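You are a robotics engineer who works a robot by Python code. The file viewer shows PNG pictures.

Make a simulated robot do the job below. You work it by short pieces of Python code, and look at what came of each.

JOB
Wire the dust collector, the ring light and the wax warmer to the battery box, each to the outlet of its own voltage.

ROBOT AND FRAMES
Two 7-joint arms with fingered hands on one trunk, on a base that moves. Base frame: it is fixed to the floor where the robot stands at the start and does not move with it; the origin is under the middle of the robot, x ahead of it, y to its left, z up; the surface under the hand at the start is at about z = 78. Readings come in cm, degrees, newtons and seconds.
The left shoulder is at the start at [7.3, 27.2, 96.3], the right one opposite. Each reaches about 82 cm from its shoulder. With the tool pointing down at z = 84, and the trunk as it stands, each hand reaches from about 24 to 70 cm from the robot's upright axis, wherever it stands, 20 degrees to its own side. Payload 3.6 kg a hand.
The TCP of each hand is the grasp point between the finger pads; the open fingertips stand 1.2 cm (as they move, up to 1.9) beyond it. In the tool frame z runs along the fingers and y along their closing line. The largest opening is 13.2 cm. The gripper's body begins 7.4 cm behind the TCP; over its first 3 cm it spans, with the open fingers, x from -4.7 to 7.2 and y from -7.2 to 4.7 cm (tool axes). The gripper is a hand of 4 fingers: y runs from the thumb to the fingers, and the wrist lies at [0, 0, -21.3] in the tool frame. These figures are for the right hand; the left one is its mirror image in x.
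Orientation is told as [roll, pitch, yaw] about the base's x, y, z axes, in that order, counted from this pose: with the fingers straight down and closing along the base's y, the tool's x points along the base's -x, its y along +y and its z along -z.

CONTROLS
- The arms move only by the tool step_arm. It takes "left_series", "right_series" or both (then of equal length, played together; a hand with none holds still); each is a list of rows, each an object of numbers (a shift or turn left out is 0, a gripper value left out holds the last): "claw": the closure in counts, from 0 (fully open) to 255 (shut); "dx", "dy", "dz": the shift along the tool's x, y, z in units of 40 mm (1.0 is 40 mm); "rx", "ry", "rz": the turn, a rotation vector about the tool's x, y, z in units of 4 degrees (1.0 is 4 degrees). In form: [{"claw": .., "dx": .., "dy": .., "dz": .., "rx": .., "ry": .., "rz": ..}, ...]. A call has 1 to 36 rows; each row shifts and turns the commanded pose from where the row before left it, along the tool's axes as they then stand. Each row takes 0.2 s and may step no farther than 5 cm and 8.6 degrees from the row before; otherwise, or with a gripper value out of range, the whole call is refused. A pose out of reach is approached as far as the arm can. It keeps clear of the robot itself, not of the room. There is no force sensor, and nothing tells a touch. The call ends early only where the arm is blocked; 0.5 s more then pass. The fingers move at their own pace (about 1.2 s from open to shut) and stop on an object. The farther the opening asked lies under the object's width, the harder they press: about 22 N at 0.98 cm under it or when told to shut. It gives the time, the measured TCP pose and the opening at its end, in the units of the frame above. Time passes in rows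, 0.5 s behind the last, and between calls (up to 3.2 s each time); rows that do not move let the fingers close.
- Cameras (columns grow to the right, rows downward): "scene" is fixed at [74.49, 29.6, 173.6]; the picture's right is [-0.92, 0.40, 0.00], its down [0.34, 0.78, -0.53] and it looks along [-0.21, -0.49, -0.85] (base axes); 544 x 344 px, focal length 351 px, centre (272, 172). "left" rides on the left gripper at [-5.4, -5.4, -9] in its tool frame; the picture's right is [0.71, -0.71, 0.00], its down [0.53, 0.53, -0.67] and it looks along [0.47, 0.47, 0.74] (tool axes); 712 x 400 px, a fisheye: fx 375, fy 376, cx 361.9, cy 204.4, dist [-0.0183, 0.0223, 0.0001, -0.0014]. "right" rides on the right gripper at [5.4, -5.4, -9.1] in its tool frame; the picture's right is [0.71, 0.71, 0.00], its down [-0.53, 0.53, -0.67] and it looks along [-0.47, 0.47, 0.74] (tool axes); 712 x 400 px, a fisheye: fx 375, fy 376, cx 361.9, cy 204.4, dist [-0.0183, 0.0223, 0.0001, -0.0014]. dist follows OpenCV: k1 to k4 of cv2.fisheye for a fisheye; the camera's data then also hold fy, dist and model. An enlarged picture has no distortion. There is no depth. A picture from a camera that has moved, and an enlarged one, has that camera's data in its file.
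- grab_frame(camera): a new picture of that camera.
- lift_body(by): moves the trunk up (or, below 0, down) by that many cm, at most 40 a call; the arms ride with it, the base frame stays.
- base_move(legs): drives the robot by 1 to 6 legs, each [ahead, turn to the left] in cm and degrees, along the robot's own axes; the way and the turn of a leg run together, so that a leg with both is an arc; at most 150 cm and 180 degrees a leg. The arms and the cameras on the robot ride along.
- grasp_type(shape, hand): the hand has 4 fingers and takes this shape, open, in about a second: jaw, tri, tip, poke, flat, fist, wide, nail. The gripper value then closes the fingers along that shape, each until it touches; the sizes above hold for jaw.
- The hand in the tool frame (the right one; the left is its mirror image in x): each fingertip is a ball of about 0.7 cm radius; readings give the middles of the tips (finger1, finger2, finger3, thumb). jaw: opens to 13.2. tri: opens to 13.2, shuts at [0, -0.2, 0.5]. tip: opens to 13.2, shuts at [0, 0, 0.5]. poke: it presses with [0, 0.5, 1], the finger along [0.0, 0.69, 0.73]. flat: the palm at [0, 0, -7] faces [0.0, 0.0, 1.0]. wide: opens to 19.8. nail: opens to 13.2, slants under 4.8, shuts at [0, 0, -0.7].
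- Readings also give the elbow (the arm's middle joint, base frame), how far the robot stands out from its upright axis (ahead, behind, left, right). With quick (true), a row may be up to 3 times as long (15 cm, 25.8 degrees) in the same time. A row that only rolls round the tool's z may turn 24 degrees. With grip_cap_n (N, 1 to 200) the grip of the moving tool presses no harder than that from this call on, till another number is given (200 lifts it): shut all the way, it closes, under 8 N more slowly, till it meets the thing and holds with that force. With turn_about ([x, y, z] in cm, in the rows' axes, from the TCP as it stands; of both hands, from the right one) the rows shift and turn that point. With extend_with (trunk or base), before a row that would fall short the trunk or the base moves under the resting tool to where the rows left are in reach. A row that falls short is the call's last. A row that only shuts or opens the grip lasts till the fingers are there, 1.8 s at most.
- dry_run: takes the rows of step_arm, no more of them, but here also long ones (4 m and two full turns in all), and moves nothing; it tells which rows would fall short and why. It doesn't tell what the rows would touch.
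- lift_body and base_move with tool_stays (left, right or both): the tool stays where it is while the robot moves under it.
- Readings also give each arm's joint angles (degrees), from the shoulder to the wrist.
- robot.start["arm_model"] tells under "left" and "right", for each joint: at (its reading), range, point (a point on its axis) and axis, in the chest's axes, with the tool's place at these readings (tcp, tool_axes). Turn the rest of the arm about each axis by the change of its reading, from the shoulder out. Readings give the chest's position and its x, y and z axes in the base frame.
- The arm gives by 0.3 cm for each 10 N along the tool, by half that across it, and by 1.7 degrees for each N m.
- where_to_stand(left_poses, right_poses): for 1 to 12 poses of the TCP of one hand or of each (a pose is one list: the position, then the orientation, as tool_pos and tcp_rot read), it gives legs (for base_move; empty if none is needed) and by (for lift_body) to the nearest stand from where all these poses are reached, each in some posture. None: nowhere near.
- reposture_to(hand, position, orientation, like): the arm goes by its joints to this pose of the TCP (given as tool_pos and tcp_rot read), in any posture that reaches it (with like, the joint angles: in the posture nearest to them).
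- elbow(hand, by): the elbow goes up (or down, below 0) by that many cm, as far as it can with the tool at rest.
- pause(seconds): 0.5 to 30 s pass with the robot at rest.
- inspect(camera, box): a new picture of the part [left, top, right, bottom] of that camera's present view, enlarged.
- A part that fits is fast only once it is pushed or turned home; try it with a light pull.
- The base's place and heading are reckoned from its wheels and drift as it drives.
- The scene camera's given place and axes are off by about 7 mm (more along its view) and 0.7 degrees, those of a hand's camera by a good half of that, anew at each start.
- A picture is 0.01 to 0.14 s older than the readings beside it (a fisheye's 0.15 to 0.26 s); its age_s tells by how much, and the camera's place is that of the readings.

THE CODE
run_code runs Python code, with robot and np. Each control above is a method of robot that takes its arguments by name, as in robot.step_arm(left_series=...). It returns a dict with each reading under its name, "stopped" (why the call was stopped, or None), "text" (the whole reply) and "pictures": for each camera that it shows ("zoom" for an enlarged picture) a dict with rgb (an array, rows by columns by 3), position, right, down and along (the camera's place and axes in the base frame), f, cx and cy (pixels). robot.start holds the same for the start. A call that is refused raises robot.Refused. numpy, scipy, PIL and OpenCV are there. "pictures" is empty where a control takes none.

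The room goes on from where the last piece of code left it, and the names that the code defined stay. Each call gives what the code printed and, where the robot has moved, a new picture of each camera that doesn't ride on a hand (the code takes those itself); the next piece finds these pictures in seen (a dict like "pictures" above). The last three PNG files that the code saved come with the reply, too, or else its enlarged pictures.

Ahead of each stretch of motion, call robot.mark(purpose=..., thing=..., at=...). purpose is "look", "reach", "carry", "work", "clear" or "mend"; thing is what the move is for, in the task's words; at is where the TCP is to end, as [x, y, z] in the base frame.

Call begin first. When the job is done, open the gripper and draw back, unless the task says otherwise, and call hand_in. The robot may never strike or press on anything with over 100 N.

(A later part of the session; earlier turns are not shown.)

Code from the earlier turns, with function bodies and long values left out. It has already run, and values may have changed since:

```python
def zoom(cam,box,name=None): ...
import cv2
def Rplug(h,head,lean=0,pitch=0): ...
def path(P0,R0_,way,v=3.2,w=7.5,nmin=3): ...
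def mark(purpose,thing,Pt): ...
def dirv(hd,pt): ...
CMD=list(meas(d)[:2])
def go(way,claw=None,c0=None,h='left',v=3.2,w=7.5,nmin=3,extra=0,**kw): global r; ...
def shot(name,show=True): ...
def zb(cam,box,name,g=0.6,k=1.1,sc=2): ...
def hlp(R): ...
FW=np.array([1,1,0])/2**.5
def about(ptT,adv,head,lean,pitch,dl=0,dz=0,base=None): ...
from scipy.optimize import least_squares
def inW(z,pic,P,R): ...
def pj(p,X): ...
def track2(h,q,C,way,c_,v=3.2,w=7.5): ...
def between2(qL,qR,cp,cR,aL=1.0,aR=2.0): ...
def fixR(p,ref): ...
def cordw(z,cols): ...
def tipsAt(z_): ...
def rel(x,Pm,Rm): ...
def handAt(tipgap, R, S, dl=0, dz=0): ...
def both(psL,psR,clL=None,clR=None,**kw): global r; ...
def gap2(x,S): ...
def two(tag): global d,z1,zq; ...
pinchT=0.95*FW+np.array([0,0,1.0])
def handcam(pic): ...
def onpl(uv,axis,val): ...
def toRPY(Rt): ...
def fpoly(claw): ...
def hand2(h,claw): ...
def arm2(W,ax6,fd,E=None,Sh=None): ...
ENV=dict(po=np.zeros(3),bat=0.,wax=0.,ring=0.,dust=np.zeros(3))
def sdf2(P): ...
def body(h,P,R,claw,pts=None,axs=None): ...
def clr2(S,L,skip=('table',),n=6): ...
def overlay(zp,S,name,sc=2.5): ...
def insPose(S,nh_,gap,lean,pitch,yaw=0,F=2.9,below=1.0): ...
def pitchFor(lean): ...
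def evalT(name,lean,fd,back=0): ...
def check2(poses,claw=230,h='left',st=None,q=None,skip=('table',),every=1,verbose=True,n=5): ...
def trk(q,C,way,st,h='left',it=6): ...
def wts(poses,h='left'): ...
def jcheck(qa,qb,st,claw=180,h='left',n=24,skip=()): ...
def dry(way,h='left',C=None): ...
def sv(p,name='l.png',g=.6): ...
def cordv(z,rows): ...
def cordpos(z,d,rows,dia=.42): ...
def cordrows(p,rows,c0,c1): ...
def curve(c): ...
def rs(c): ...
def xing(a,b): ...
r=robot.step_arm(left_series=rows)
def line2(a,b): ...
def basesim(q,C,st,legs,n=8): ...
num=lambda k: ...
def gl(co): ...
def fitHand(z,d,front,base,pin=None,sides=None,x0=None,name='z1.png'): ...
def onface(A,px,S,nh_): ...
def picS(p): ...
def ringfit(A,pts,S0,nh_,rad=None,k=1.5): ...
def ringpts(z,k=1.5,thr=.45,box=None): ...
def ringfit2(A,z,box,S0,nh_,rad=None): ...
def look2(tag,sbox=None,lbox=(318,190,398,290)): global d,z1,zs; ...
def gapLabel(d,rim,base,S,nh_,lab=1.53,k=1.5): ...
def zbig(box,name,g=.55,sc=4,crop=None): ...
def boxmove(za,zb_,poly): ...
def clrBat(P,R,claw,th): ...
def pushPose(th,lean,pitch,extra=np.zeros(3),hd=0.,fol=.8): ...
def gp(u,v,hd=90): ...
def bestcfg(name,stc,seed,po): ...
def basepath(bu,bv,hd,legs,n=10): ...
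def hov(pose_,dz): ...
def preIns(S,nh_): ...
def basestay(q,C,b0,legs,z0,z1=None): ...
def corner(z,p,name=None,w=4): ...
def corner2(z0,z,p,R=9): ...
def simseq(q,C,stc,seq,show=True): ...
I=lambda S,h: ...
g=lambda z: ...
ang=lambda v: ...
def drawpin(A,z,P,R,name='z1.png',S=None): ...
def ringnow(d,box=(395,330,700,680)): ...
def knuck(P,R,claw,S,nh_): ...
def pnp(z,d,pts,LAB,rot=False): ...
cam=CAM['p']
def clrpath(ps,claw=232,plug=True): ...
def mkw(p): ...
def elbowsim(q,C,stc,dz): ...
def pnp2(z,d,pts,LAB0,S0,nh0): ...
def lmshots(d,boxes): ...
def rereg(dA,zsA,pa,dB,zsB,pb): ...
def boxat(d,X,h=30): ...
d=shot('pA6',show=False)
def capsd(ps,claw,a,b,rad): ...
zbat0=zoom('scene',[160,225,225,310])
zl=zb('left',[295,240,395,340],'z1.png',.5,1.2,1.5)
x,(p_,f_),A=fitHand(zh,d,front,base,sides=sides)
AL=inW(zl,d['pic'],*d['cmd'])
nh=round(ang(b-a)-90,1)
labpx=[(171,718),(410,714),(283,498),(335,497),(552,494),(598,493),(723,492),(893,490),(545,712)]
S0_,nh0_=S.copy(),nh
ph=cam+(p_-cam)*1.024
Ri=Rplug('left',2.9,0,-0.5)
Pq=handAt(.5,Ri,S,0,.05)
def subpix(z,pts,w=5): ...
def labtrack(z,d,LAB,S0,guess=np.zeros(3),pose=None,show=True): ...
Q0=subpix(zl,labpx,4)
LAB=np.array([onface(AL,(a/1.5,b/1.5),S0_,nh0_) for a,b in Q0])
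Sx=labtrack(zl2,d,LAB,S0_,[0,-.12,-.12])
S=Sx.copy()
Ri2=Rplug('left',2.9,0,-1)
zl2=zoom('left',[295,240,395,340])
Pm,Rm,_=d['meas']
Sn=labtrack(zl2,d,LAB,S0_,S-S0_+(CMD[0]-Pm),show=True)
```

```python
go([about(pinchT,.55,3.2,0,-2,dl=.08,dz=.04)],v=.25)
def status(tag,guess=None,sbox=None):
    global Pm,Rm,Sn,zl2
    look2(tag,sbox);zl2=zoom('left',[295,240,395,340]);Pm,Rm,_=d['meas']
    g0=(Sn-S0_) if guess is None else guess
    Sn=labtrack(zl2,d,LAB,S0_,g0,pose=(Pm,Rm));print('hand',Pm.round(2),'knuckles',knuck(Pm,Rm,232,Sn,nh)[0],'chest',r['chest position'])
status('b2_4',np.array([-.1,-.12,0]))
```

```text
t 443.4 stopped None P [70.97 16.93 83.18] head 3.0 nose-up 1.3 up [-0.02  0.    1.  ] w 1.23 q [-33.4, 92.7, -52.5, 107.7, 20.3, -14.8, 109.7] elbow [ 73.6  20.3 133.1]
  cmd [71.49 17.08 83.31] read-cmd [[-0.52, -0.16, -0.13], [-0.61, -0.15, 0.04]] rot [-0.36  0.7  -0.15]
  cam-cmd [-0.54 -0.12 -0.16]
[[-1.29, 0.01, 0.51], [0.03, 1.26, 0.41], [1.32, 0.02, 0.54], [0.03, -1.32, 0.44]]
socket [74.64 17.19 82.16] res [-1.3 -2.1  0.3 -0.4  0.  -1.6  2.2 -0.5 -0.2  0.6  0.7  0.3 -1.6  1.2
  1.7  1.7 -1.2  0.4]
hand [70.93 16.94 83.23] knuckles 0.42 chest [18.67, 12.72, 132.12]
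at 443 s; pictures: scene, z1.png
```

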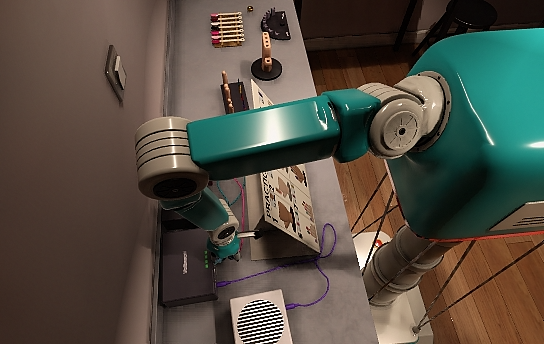

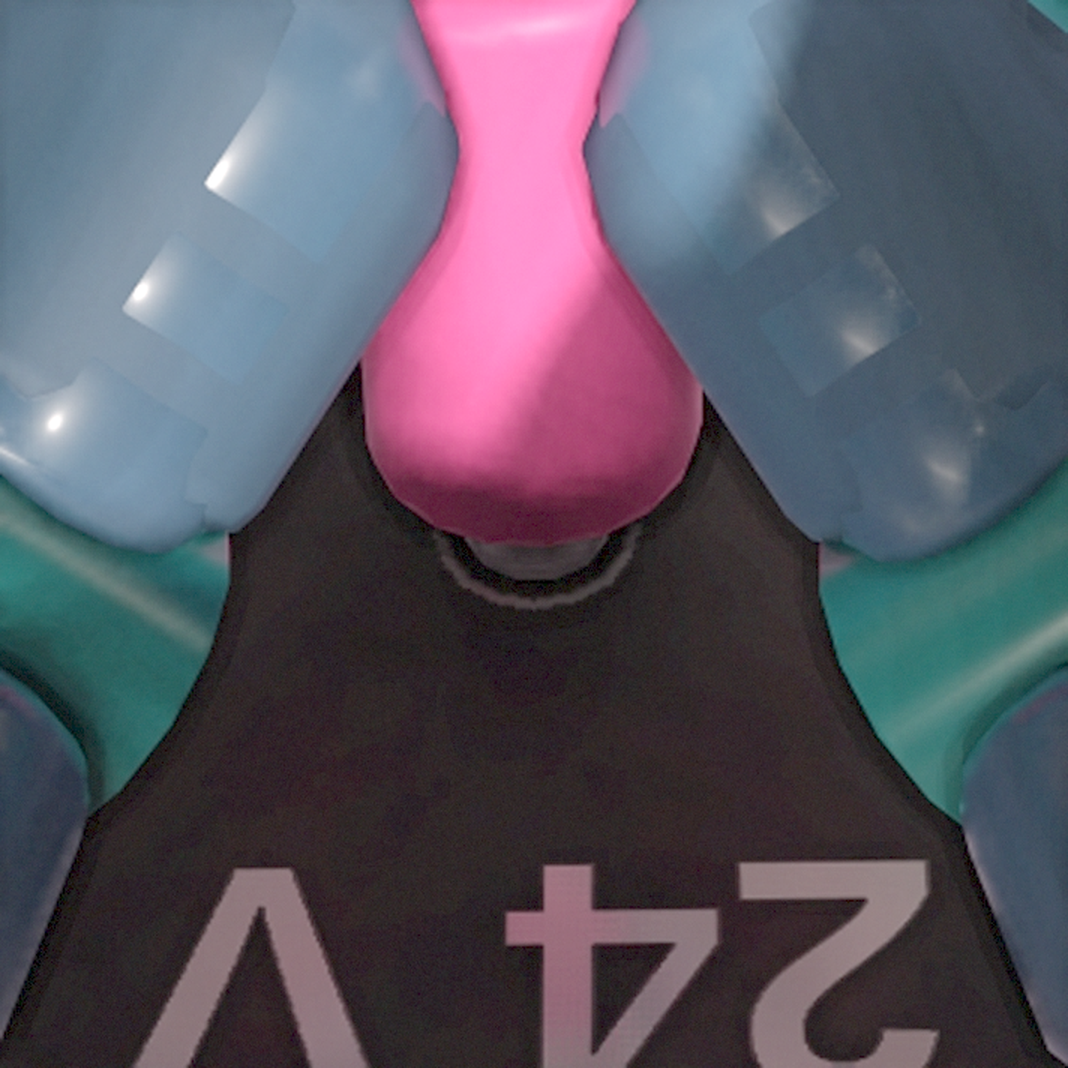

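```python
go([about(pinchT,.6,3.2,0,-4.5,dl=.03,dz=.03)],v=.3)
status('b2_5')
```

```text
t 444.5 stopped None P [71.5  16.97 83.09] head 3.5 nose-up 4.1 up [-0.07 -0.    1.  ] w 1.2 q [-35.1, 92.0, -50.2, 108.5, 18.1, -18.8, 111.5] elbow [ 73.6  20.7 133.1]
  cmd [72.05 17.15 83.29] read-cmd [[-0.55, -0.17, -0.2], [-0.67, -0.12, 0.07]] rot [-0.14  0.37  0.25]
  cam-cmd [-0.63 -0.15 -0.02]
[[-1.29, 0.01, 0.51], [0.03, 1.26, 0.41], [1.23, 0.04, 0.5], [0.03, -1.32, 0.44]]
socket [74.55 17.19 82.22] res [-0.6  0.4 -0.6 -4.4  4.6 -1.7 -0.3 -0.   0.2 -0.  -1.2 -0.5 -0.1  5.3
  0.7  0.9  0.2  0.4]
hand [71.43 17.   83.24] knuckles 0.29 chest [18.64, 12.71, 132.12]
at 445 s; pictures: scene, z1.png
```

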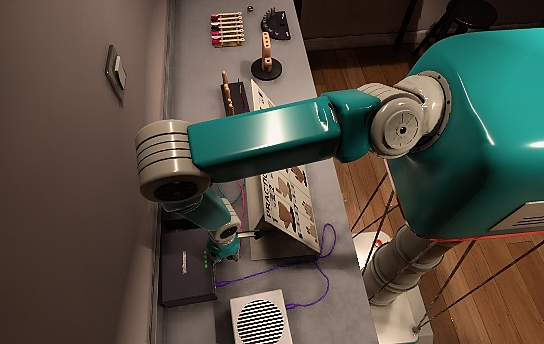

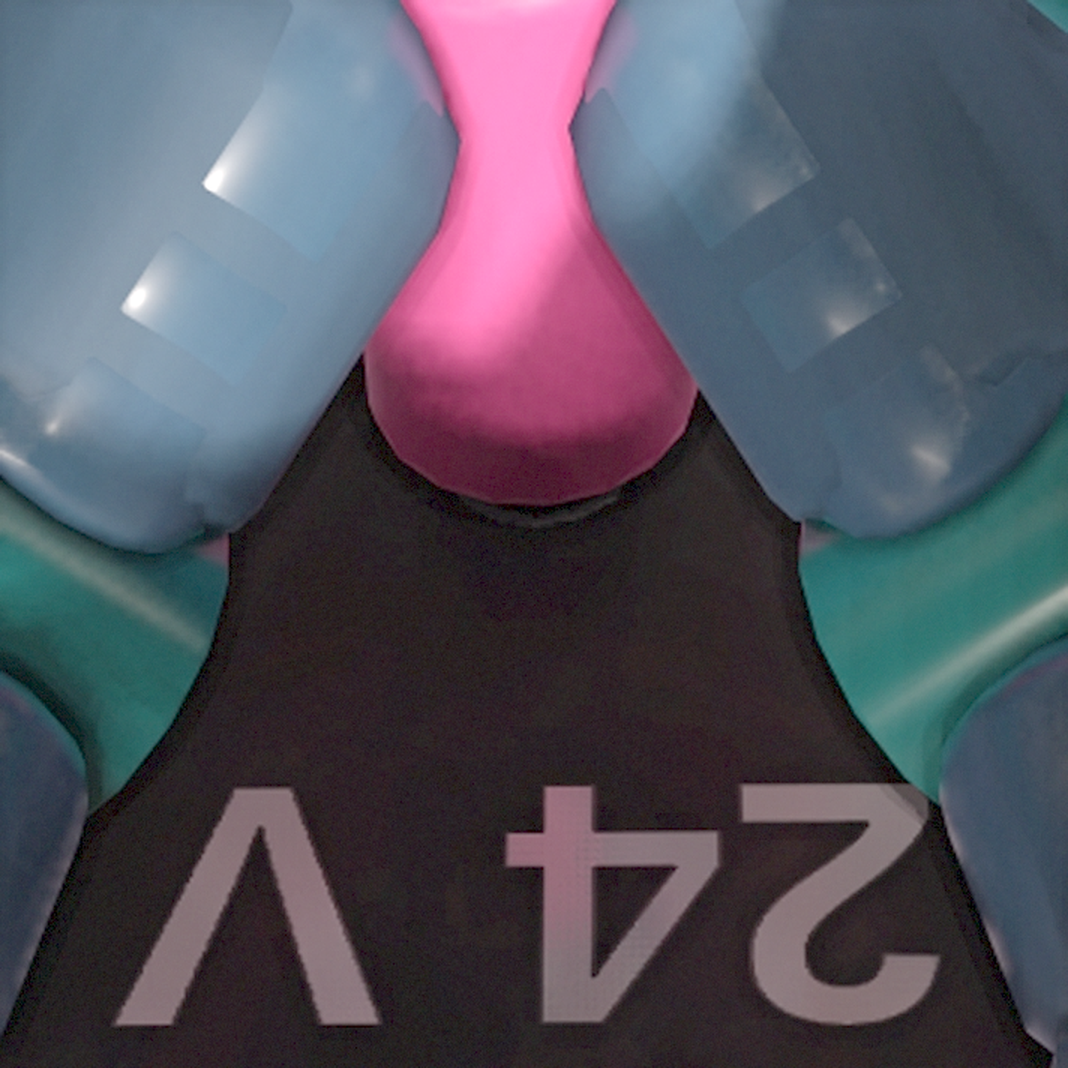

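```python
go([about(pinchT,.42,3.3,0,-8,dl=.02,dz=.0)],v=.3)
status('b2_6')
```

```text
t 445.7 stopped None P [71.72 17.06 82.98] head 3.6 nose-up 7.0 up [-0.12 -0.    0.99] w 1.24 q [-36.8, 90.7, -47.8, 109.4, 14.9, -23.2, 113.5] elbow [ 73.3  21.  132.6]
  cmd [72.41 17.19 83.23] read-cmd [[-0.69, -0.13, -0.25], [-0.73, -0.15, -0.05]] rot [-0.43  0.95  0.23]
  cam-cmd [-0.79 -0.23 -0.03]
[[-1.29, 0.01, 0.51], [0.03, 1.26, 0.41], [1.23, 0.04, 0.5], [0.03, -1.32, 0.44]]
socket [74.51 17.2  82.25] res [-0.8 -0.7  0.5  0.5  0.3  0.2  0.4  0.2  0.7  0.2  0.8  0.2 -3.6 -0.3
  1.2  0.2 -3.4 -0.5]
hand [71.68 17.02 83.12] knuckles 0.13 chest [18.68, 12.78, 132.04]
at 446 s; pictures: scene, z1.png
```

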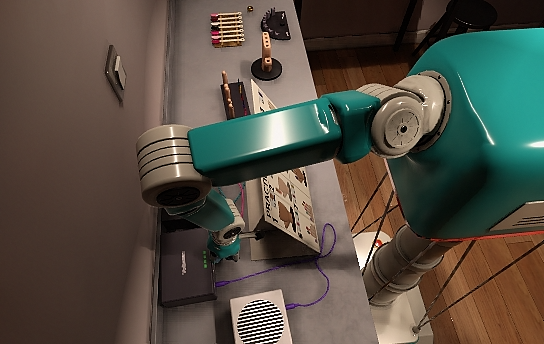

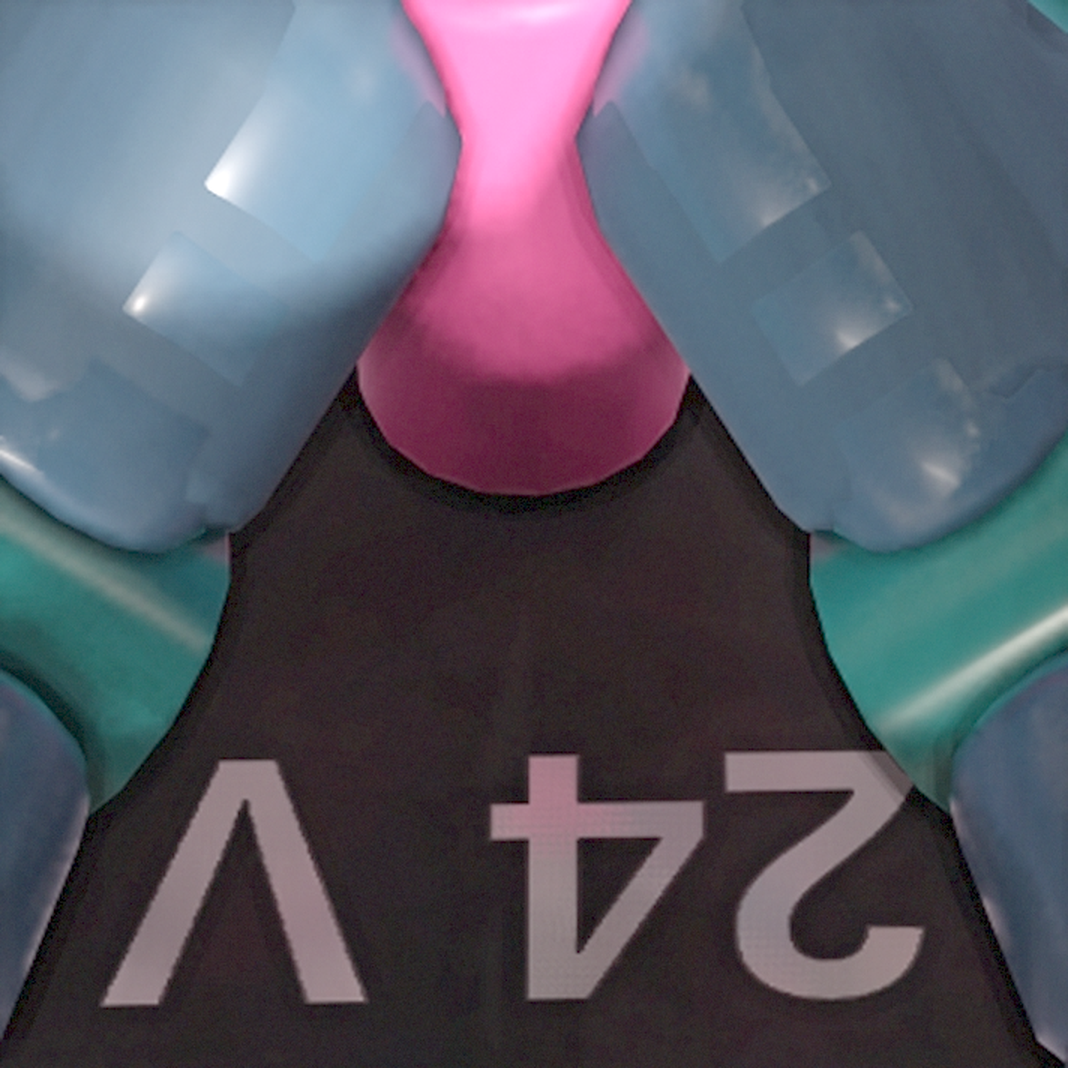

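```python
Sn,nhn=pnp2(d['z'],d,[(103,1005),(366,1002),(217,760),(275,760),(530,756),(578,755),(726,753),None,(529,998)],LAB,S0_,nh0_)
gapLabel(d,(524,495),(550,755),Sn,nhn,lab=1.54);print(knuck(Pm,Rm,232,Sn,nhn))
zbat1=zoom('scene',[160,225,225,310])
try: boxmove(zbat0,zbat1,[(240,100,280,160),(240,150,280,210),(150,280,200,320)])
except Exception as e: print(e)
```

```text
socket [75.   17.23 82.17] nh 4.7 res [-5.  1.  1.  0.  3. -0.  3. -1. -1. -1.  2. -1. -1. -0. -3.  2. -2.]
rim-label 1.113 tan 0.72 gap 0.24 label z 83.71 hand [71.68 17.02 83.12]
(0.48, [74.55, 19.59, 86.01], np.str_('knuck'))
moves [[0.37, 0.03], [0.33, 0.02], [0.25, 0.08]] [0.95, 0.97, 0.95] turn 0.68 centre [78.9 49.9]
at 446 s; pictures: 889_zoom.png
```

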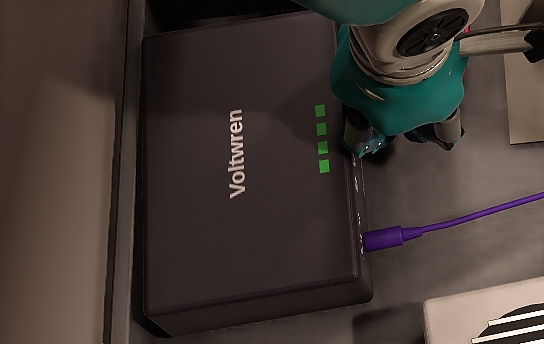

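```python
nh=4.1;Rr_=Rplug('left',4.0,0,-6)
go([(np.array([71.75,17.08,83.18]),Rplug('left',3.6,0,-7.3))],v=.5,nmin=1)
go([(CMD[0]+[-.05,0,0],CMD[1])],claw=214,c0=222,nmin=2)
go([(np.array([71.05,17.0,83.14]),Rr_),(np.array([70.58,16.96,82.72]),Rr_)],v=.5)
look2('b2_7');Pm,Rm,_=d['meas'];print(Pm.round(2))
zl8=zb('left',[305,230,405,330],'z2.png',.5,1.2,1.5)
```

```text
t 446.5 stopped None P [71.7  17.05 82.98] head 3.6 nose-up 7.3 up [-0.13 -0.01  0.99] w 1.25 q [-36.8, 90.7, -47.7, 109.8, 14.9, -23.9, 113.6] elbow [ 73.3  21.  132.6]
  cmd [71.75 17.08 83.18] read-cmd [[-0.05, -0.03, -0.2], [-0.07, -0.09, 0.16]] rot [-0.26 -0.   -0.03]
t 447.8 stopped None P [71.54 16.92 83.14] head 3.7 nose-up 7.5 up [-0.13 -0.01  0.99] w 2.14 q [-36.8, 90.6, -47.6, 110.1, 14.9, -24.4, 113.7] elbow [ 73.5  21.2 132.2]
  cmd [71.7  17.08 83.18] read-cmd [[-0.16, -0.16, -0.04], [-0.16, -0.13, 0.15]] rot [-0.21 -0.15  0.08]
t 449.3 stopped None P [70.56 16.86 82.51] head 3.7 nose-up 6.3 up [-0.11 -0.01  0.99] w 2.03 q [-35.6, 89.6, -48.6, 110.1, 16.1, -24.5, 112.3] elbow [ 73.3  21.6 131.9]
  cmd [70.58 16.96 82.72] read-cmd [[-0.02, -0.1, -0.21], [0.09, -0.04, 0.07]] rot [ 0.02 -0.29 -0.31]
  cam-cmd [ 0.01 -0.1  -0.07]
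[[-1.72, 0.01, 0.52], [0.02, 1.67, 0.54], [1.78, 0.01, 0.5], [0.0, -1.75, 0.54]]
[70.61 16.88 82.65]
at 449 s; pictures: scene, z1.png, z2.png
```

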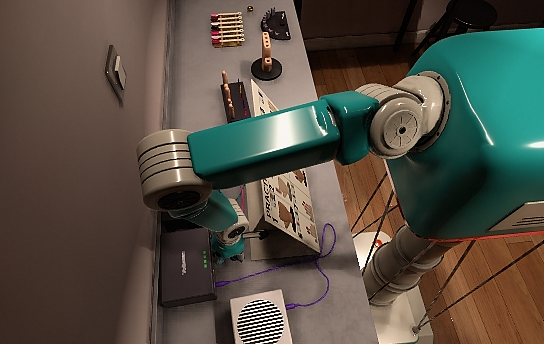

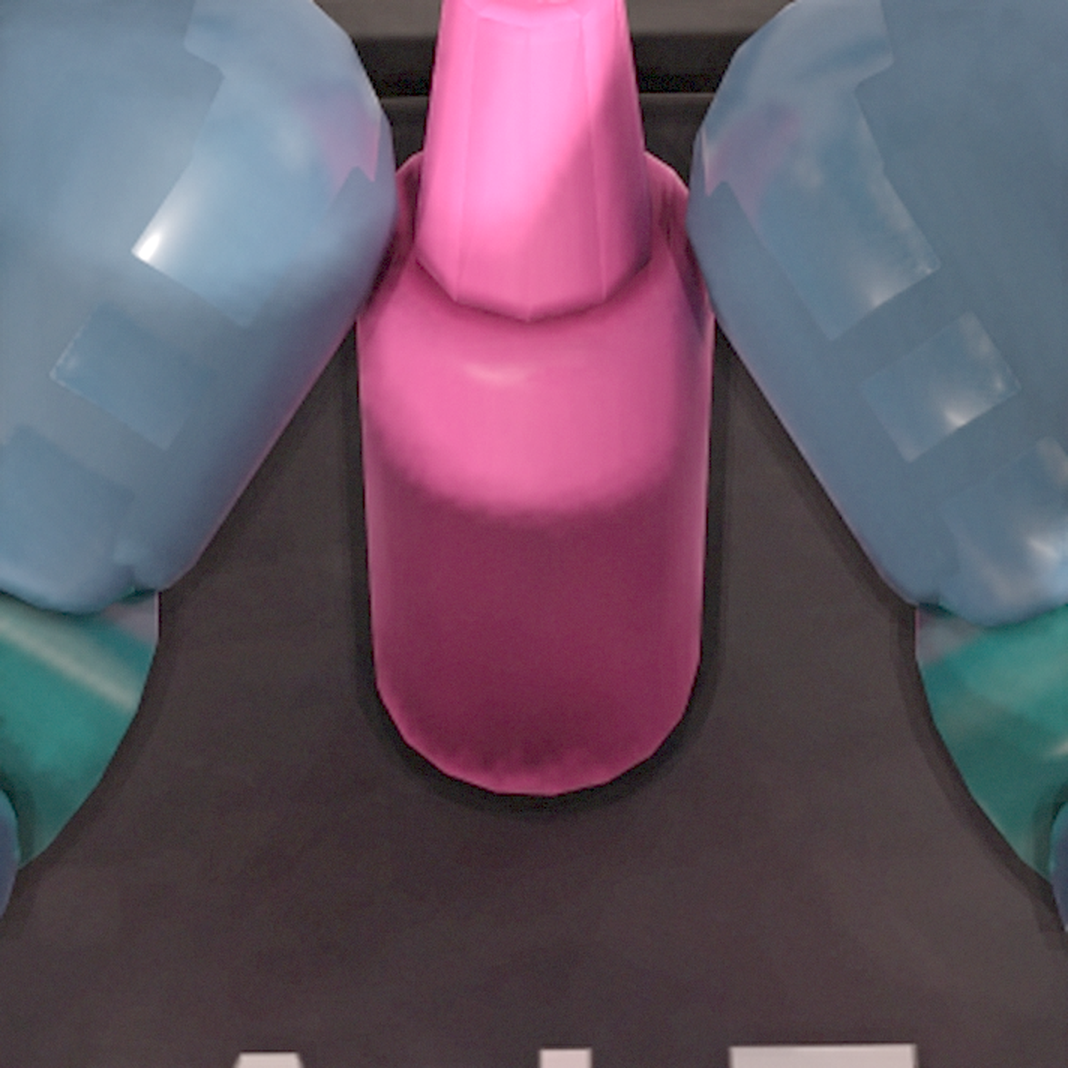

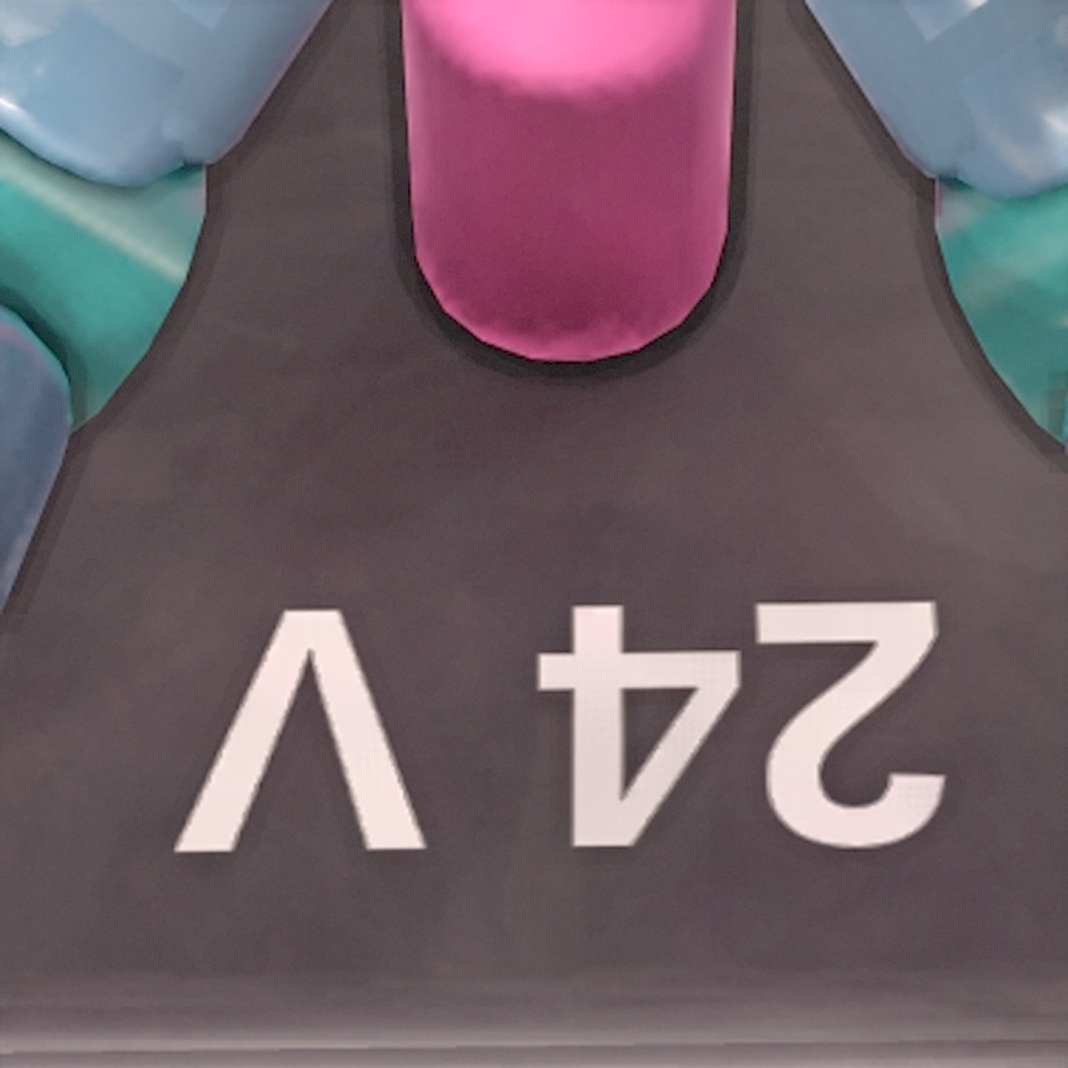

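```python
go([(CMD[0],CMD[1])],claw=240,c0=240,nmin=3,grip_cap_n=10)
print(r['left_fingertips'])
go([(CMD[0]+1.45*dirv(4.3,0)+[0,0,.17],Rplug('left',4.3,0,-6.3))],v=1.0,nmin=1)
look2('b2_8');Pm,Rm,_=d['meas'];print(Pm.round(2),r['chest position'])
zl8=zb('left',[305,230,405,330],'z2.png',.5,1.2,1.5)
```

```text
t 451.0 stopped None P [70.54 16.84 82.53] head 3.7 nose-up 6.3 up [-0.11 -0.01  0.99] w 1.11 q [-35.6, 89.6, -48.6, 110.2, 16.1, -24.6, 112.3] elbow [ 73.3  21.6 131.9]
  cmd [70.58 16.96 82.72] read-cmd [[-0.04, -0.12, -0.19], [0.03, -0.04, 0.09]] rot [ 0.04 -0.29 -0.32]
[[-0.69, -0.01, 0.32], [-0.03, 1.08, 0.54], [1.09, 0.04, 0.39], [-0.01, -1.23, 0.47]]
t 452.3 stopped None P [70.99 16.96 82.53] head 4.1 nose-up 5.2 up [-0.09 -0.    1.  ] w 1.02 q [-35.3, 90.2, -49.2, 108.7, 17.9, -21.6, 111.6] elbow [ 73.5  21.  132.1]
  cmd [72.03 17.07 82.89] read-cmd [[-1.04, -0.11, -0.36], [-1.06, 0.0, -0.15]] rot [-0.2   1.07 -0.05]
  cam-cmd [-0.96 -0.21 -0.14]
[[-0.69, -0.01, 0.32], [0.02, 0.99, 0.52], [1.0, -0.05, 0.46], [-0.01, -1.23, 0.47]]
[71.01 16.96 82.67] [18.63, 12.82, 132.05]
at 452 s; pictures: scene, z1.png, z2.png
```

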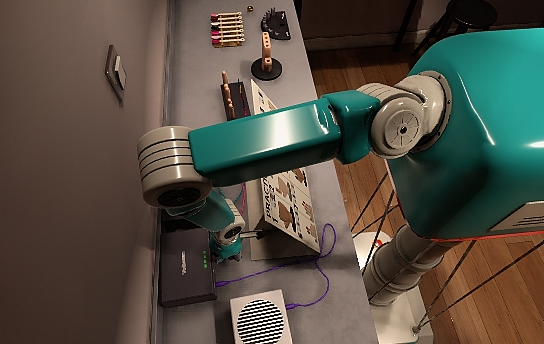

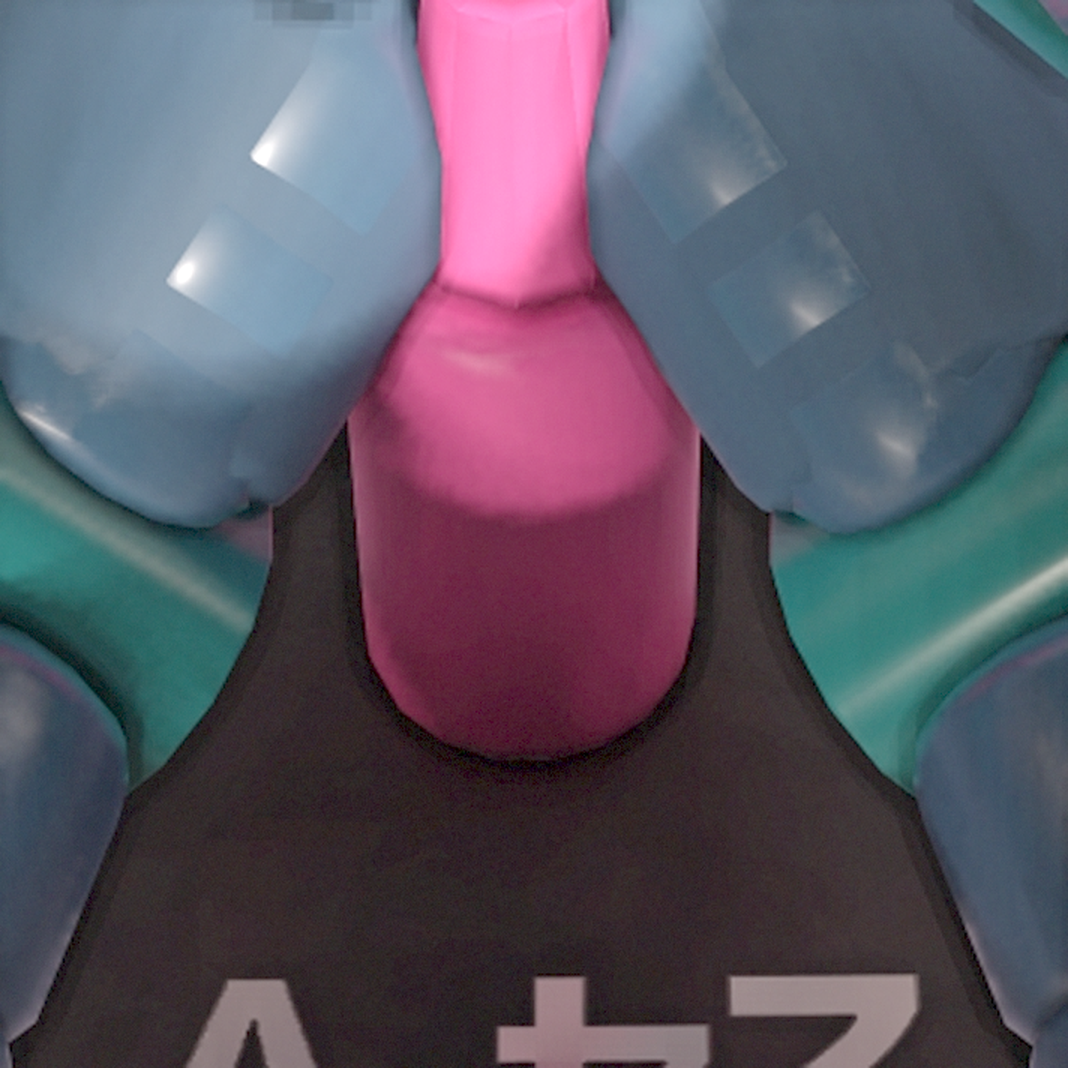

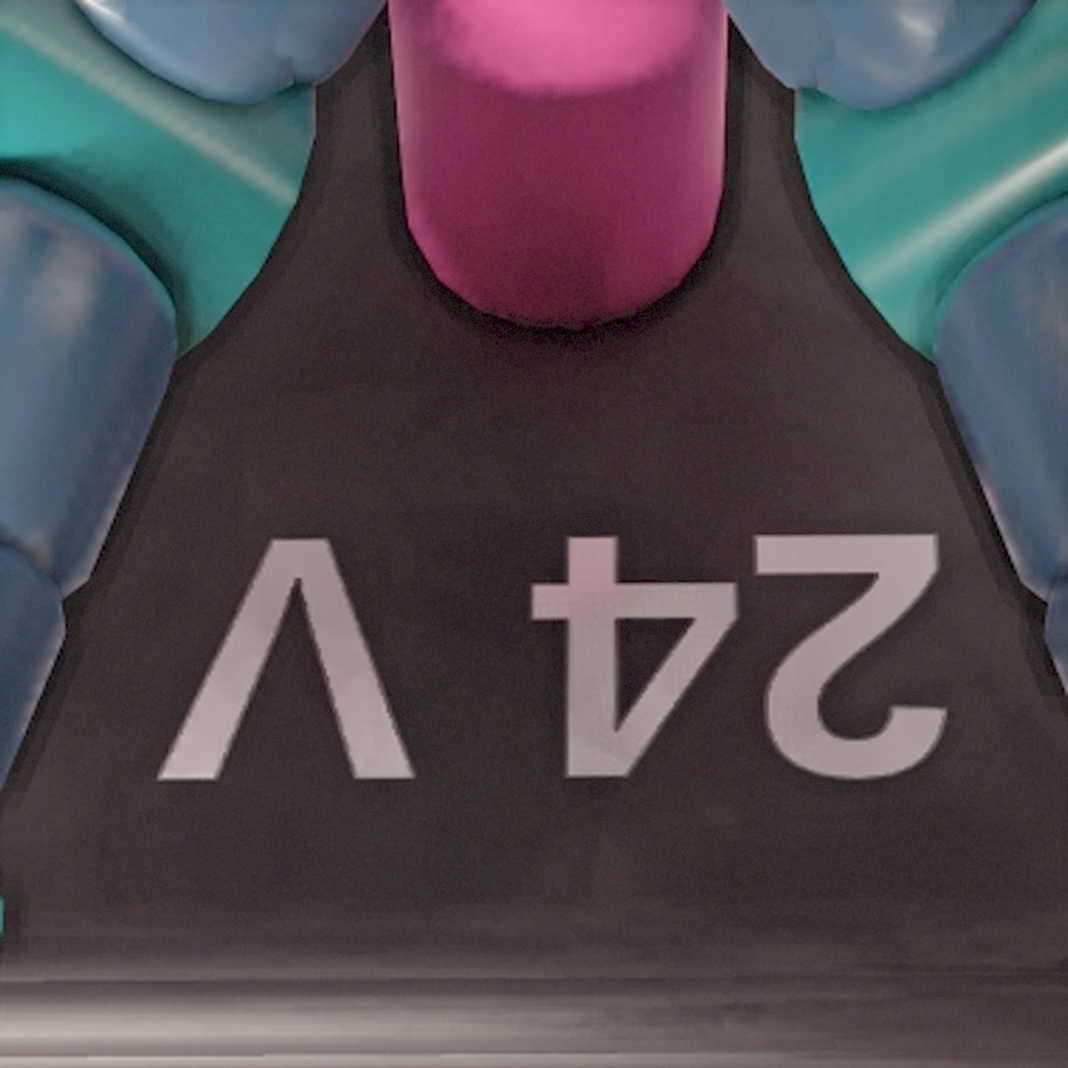

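```python
Sn,nhn=pnp2(zl8,d,[(159,779),(414,778),(273,540),(328,539),(568,538),(616,537),(755,536),(936,535),(567,777)],LAB,S0_,nh0_)
gapLabel(d,(533,760),(558,977),Sn,nhn,lab=1.54)
```

```text
socket [74.97 17.28 82.13] nh 4.2 res [-2.  1.  1.  0.  0. -1.  0.  0.  0. -0.  0. -0. -0.  0.  1. -0. -0.  0.
 -4.]
rim-label 0.907 tan 0.67 gap -0.05 label z 83.66 hand [71.01 16.96 82.67]
at 452 s; pictures: none, as the robot has not moved
```

```python
import inspect as _i
Rt=Rplug('left',4.3,0,-6)
mark('work','wax warmer cord plug in the 24 V outlet',np.array([70.35,16.95,82.72]))
go([(np.array([70.35,16.95,82.72]),Rt)],v=.6,nmin=3)
look2('pA_pull',lbox=(318,160,398,260))
```

```text
t 453.8 stopped None P [70.64 16.91 82.54] head 4.0 nose-up 6.2 up [-0.11 -0.01  0.99] w 0.89 q [-35.9, 89.5, -48.2, 110.1, 16.5, -24.6, 112.2] elbow [ 73.2  21.4 131.8]
  cmd [70.35 16.95 82.72] read-cmd [[0.29, -0.04, -0.18], [0.32, -0.07, -0.12]] rot [ 0.01 -0.25 -0.26]
  cam-cmd [ 0.24 -0.04 -0.13]
[[-0.69, -0.01, 0.32], [-0.03, 1.08, 0.54], [1.0, -0.05, 0.46], [-0.01, -1.12, 0.51]]
at 454 s; pictures: scene, z1.png
```

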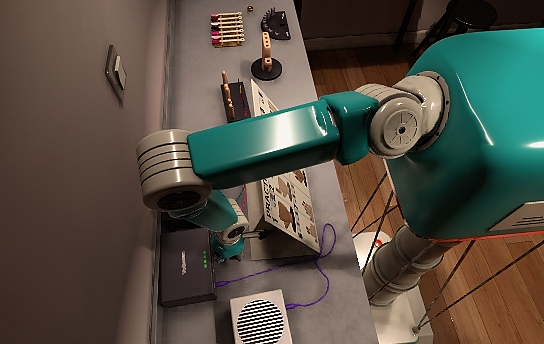

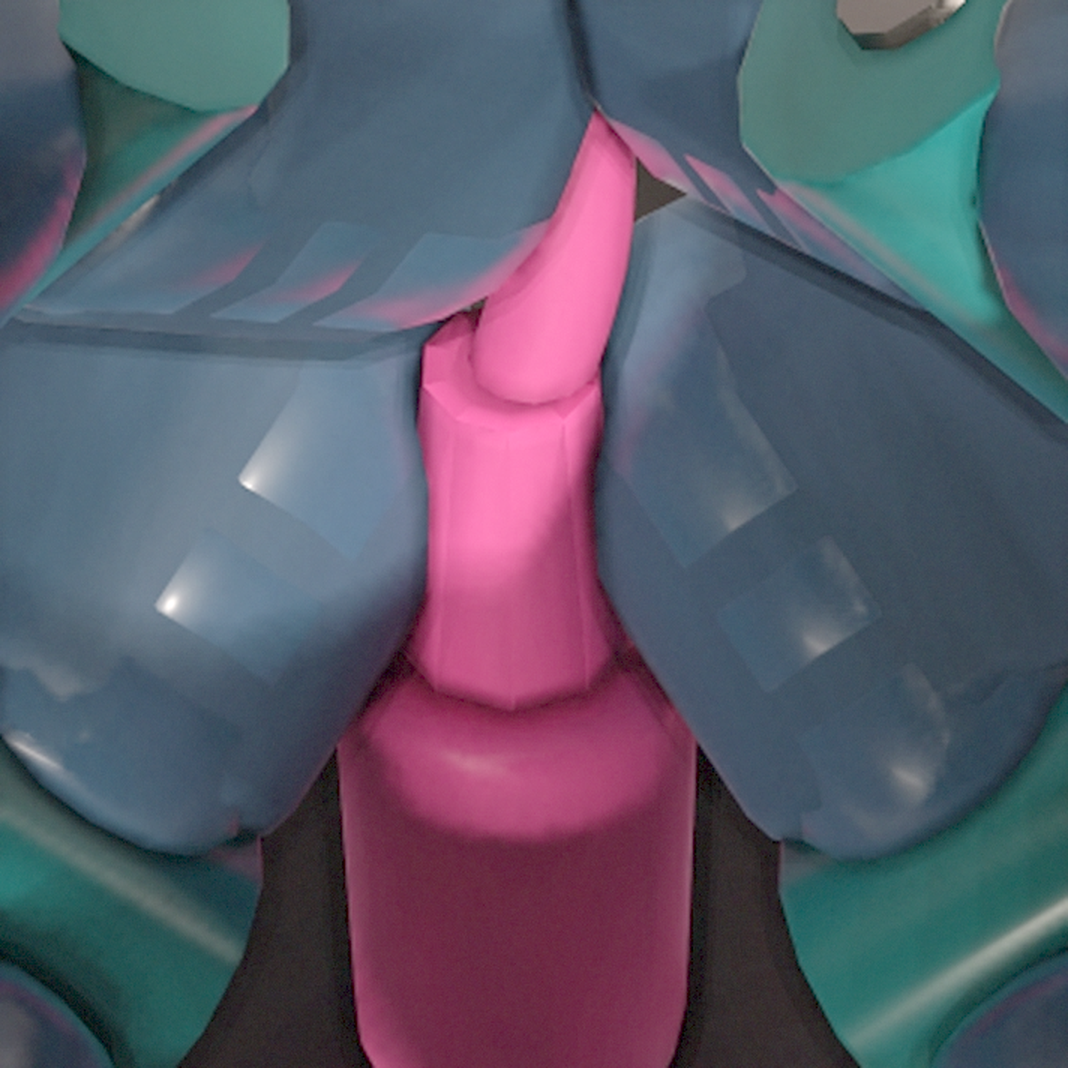

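```python
look2('pA_pull2',lbox=(318,220,398,320))
```

```text
cam-cmd [ 0.24 -0.04 -0.13]
[[-0.69, -0.01, 0.32], [-0.03, 1.08, 0.54], [1.0, -0.05, 0.46], [-0.01, -1.12, 0.51]]
at 454 s; pictures: z1.png
```

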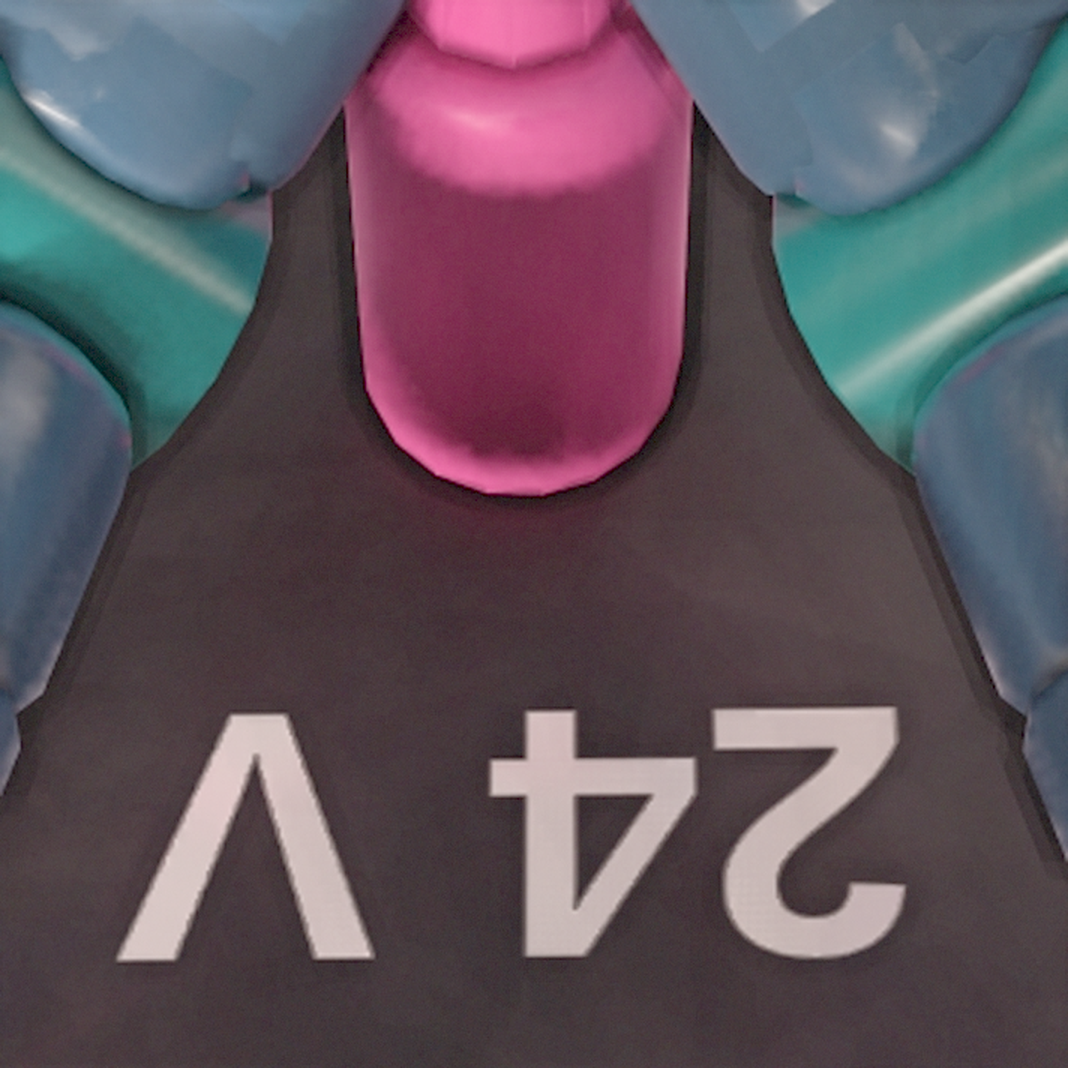

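```python
pts=[(116,962),(376,959),(229,713),(289,713),(526,710),(576,710),(712,709),(897,706),(526,957)]
Sn,nhn=pnp2(d['z'],d,pts,LAB,S0_,nh0_)
gapLabel(d,(523,497),(526,710),Sn,nhn,1.54)
```

```text
socket [74.88 17.19 82.19] nh 4.4 res [-0. -1. -2. -1.  2.  1. -3.  1.  1.  1. -0. -0.  2. -0.  0.  0.  0. -1.
 -2.]
rim-label 0.899 tan 0.62 gap -0.07 label z 83.72 hand [70.63 16.9  82.58]
at 454 s; pictures: none, as the robot has not moved
```

```python
Pn=np.array([70.68,16.93,82.7])
way=[(np.array([70.6,16.95,84.8]),Rplug('left',4.3,0,-5)),(np.array([70.6,13,87.3]),Rplug('left',2,0,-3)),(np.array([70.4,2,87.8]),Rplug('left',-10,0,-1)),(np.array([70.0,-9,88.8]),Rplug('left',-32,0,-1))]
ps=path(Pn,Rt,way)
check2(ps,212)
print(clrpath(ps,212,plug=False))
print(ENV)
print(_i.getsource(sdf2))
```

```text
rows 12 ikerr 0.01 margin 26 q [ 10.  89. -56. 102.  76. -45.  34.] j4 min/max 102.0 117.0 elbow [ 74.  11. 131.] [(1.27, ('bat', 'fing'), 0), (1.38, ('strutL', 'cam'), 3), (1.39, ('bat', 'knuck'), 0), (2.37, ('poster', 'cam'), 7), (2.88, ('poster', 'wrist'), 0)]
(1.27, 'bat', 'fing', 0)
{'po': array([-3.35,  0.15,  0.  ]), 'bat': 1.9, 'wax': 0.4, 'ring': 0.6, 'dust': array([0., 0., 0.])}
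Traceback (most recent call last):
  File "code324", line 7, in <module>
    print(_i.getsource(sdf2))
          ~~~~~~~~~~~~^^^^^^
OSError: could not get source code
at 454 s; pictures: none, as the robot has not moved
```

```python
mark('clear','wax warmer cord plug in the 24 V outlet',np.array([70.6,16.95,84.8]))
go([(Pn,Rt)],v=.6,nmin=1)
go([(Pn,Rt)],claw=212,c0=220,nmin=2)
print(r['left_fingertips'])
look2('pA_open',lbox=(300,150,420,320))
```

```text
t 454.7 stopped None P [70.68 16.91 82.53] head 4.2 nose-up 6.1 up [-0.11 -0.01  0.99] w 0.93 q [-35.8, 89.6, -48.4, 109.8, 16.9, -24.0, 112.0] elbow [ 73.2  21.4 131.8]
  cmd [70.68 16.93 82.7 ] read-cmd [[0.0, -0.02, -0.17], [0.04, 0.03, -0.11]] rot [ 0.01 -0.05 -0.09]
t 455.9 stopped None P [70.62 16.86 82.49] head 4.2 nose-up 6.1 up [-0.11 -0.01  0.99] w 2.34 q [-35.7, 89.5, -48.4, 109.8, 17.0, -24.1, 111.9] elbow [ 73.4  21.7 132.1]
  cmd [70.68 16.93 82.7 ] read-cmd [[-0.06, -0.07, -0.21], [-0.01, -0.04, -0.14]] rot [-0.   -0.05 -0.08]
[[-1.76, -0.02, 0.48], [0.01, 1.8, 0.5], [1.77, 0.01, 0.51], [0.02, -1.75, 0.51]]
  cam-cmd [ 0.09 -0.28 -0.1 ]
[[-1.76, -0.02, 0.48], [0.01, 1.8, 0.5], [1.77, 0.01, 0.51], [0.02, -1.75, 0.51]]
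at 456 s; pictures: scene, z1.png
```

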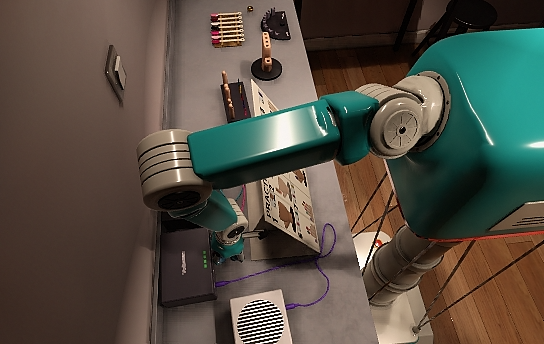

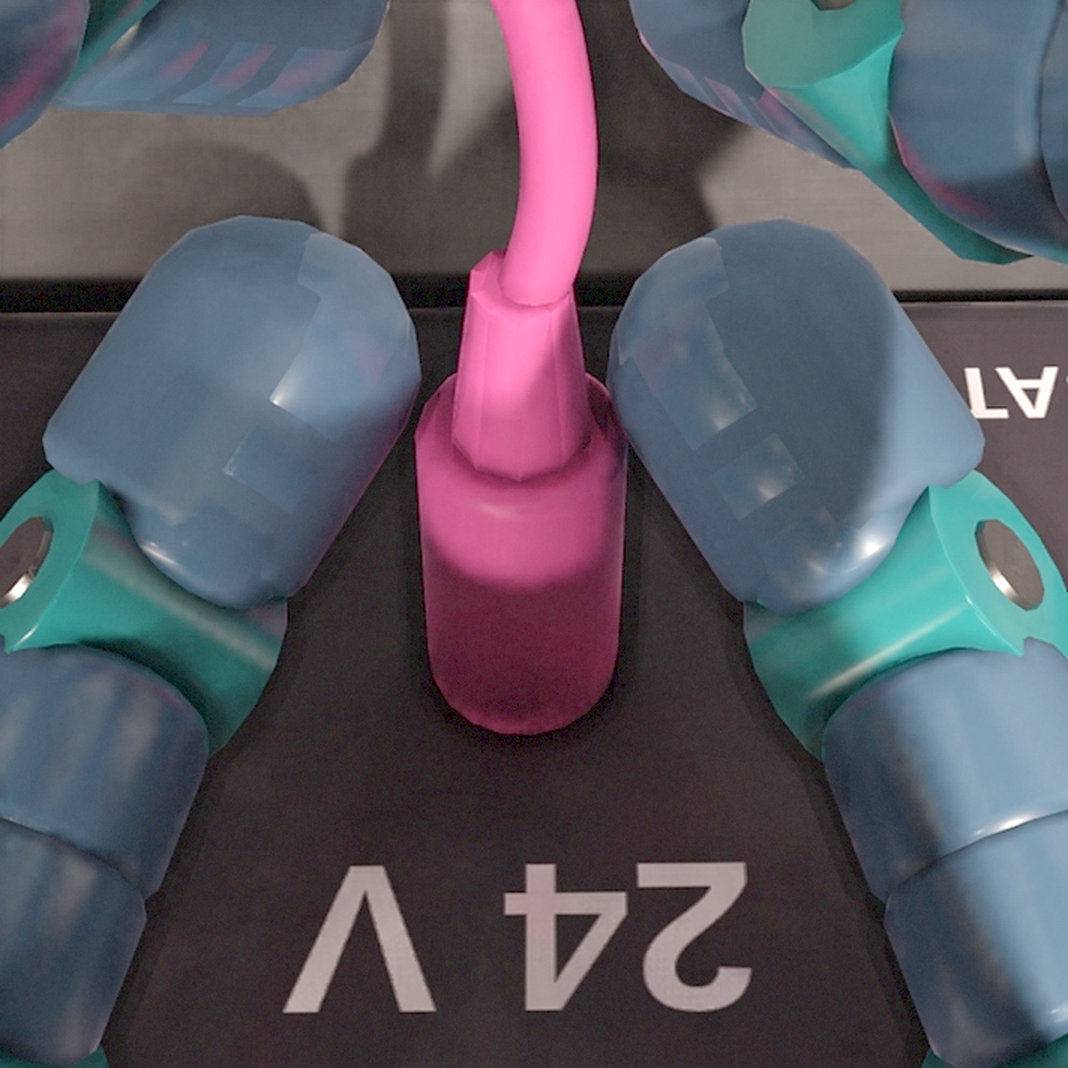

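```python
mark('reach','other plug of the wax warmer cord',way[-1][0])
go(way,claw=200,c0=212)
d=shot('pB_way')
```

```text
t 458.7 stopped None P [69.99 -9.09 88.57] head -31.8 nose-up 0.8 up [-0.01  0.01  1.  ] w 2.84 q [10.6, 88.6, -56.0, 101.3, 76.0, -45.4, 33.3] elbow [ 73.7  11.1 131. ]
  cmd [70.  -9.  88.8] read-cmd [[-0.01, -0.09, -0.23], [-0.06, -0.2, 0.04]] rot [0.17 0.17 0.25]
  cam-cmd [ 0.09 -0.09 -0.13]
at 459 s; pictures: scene, l.png
```

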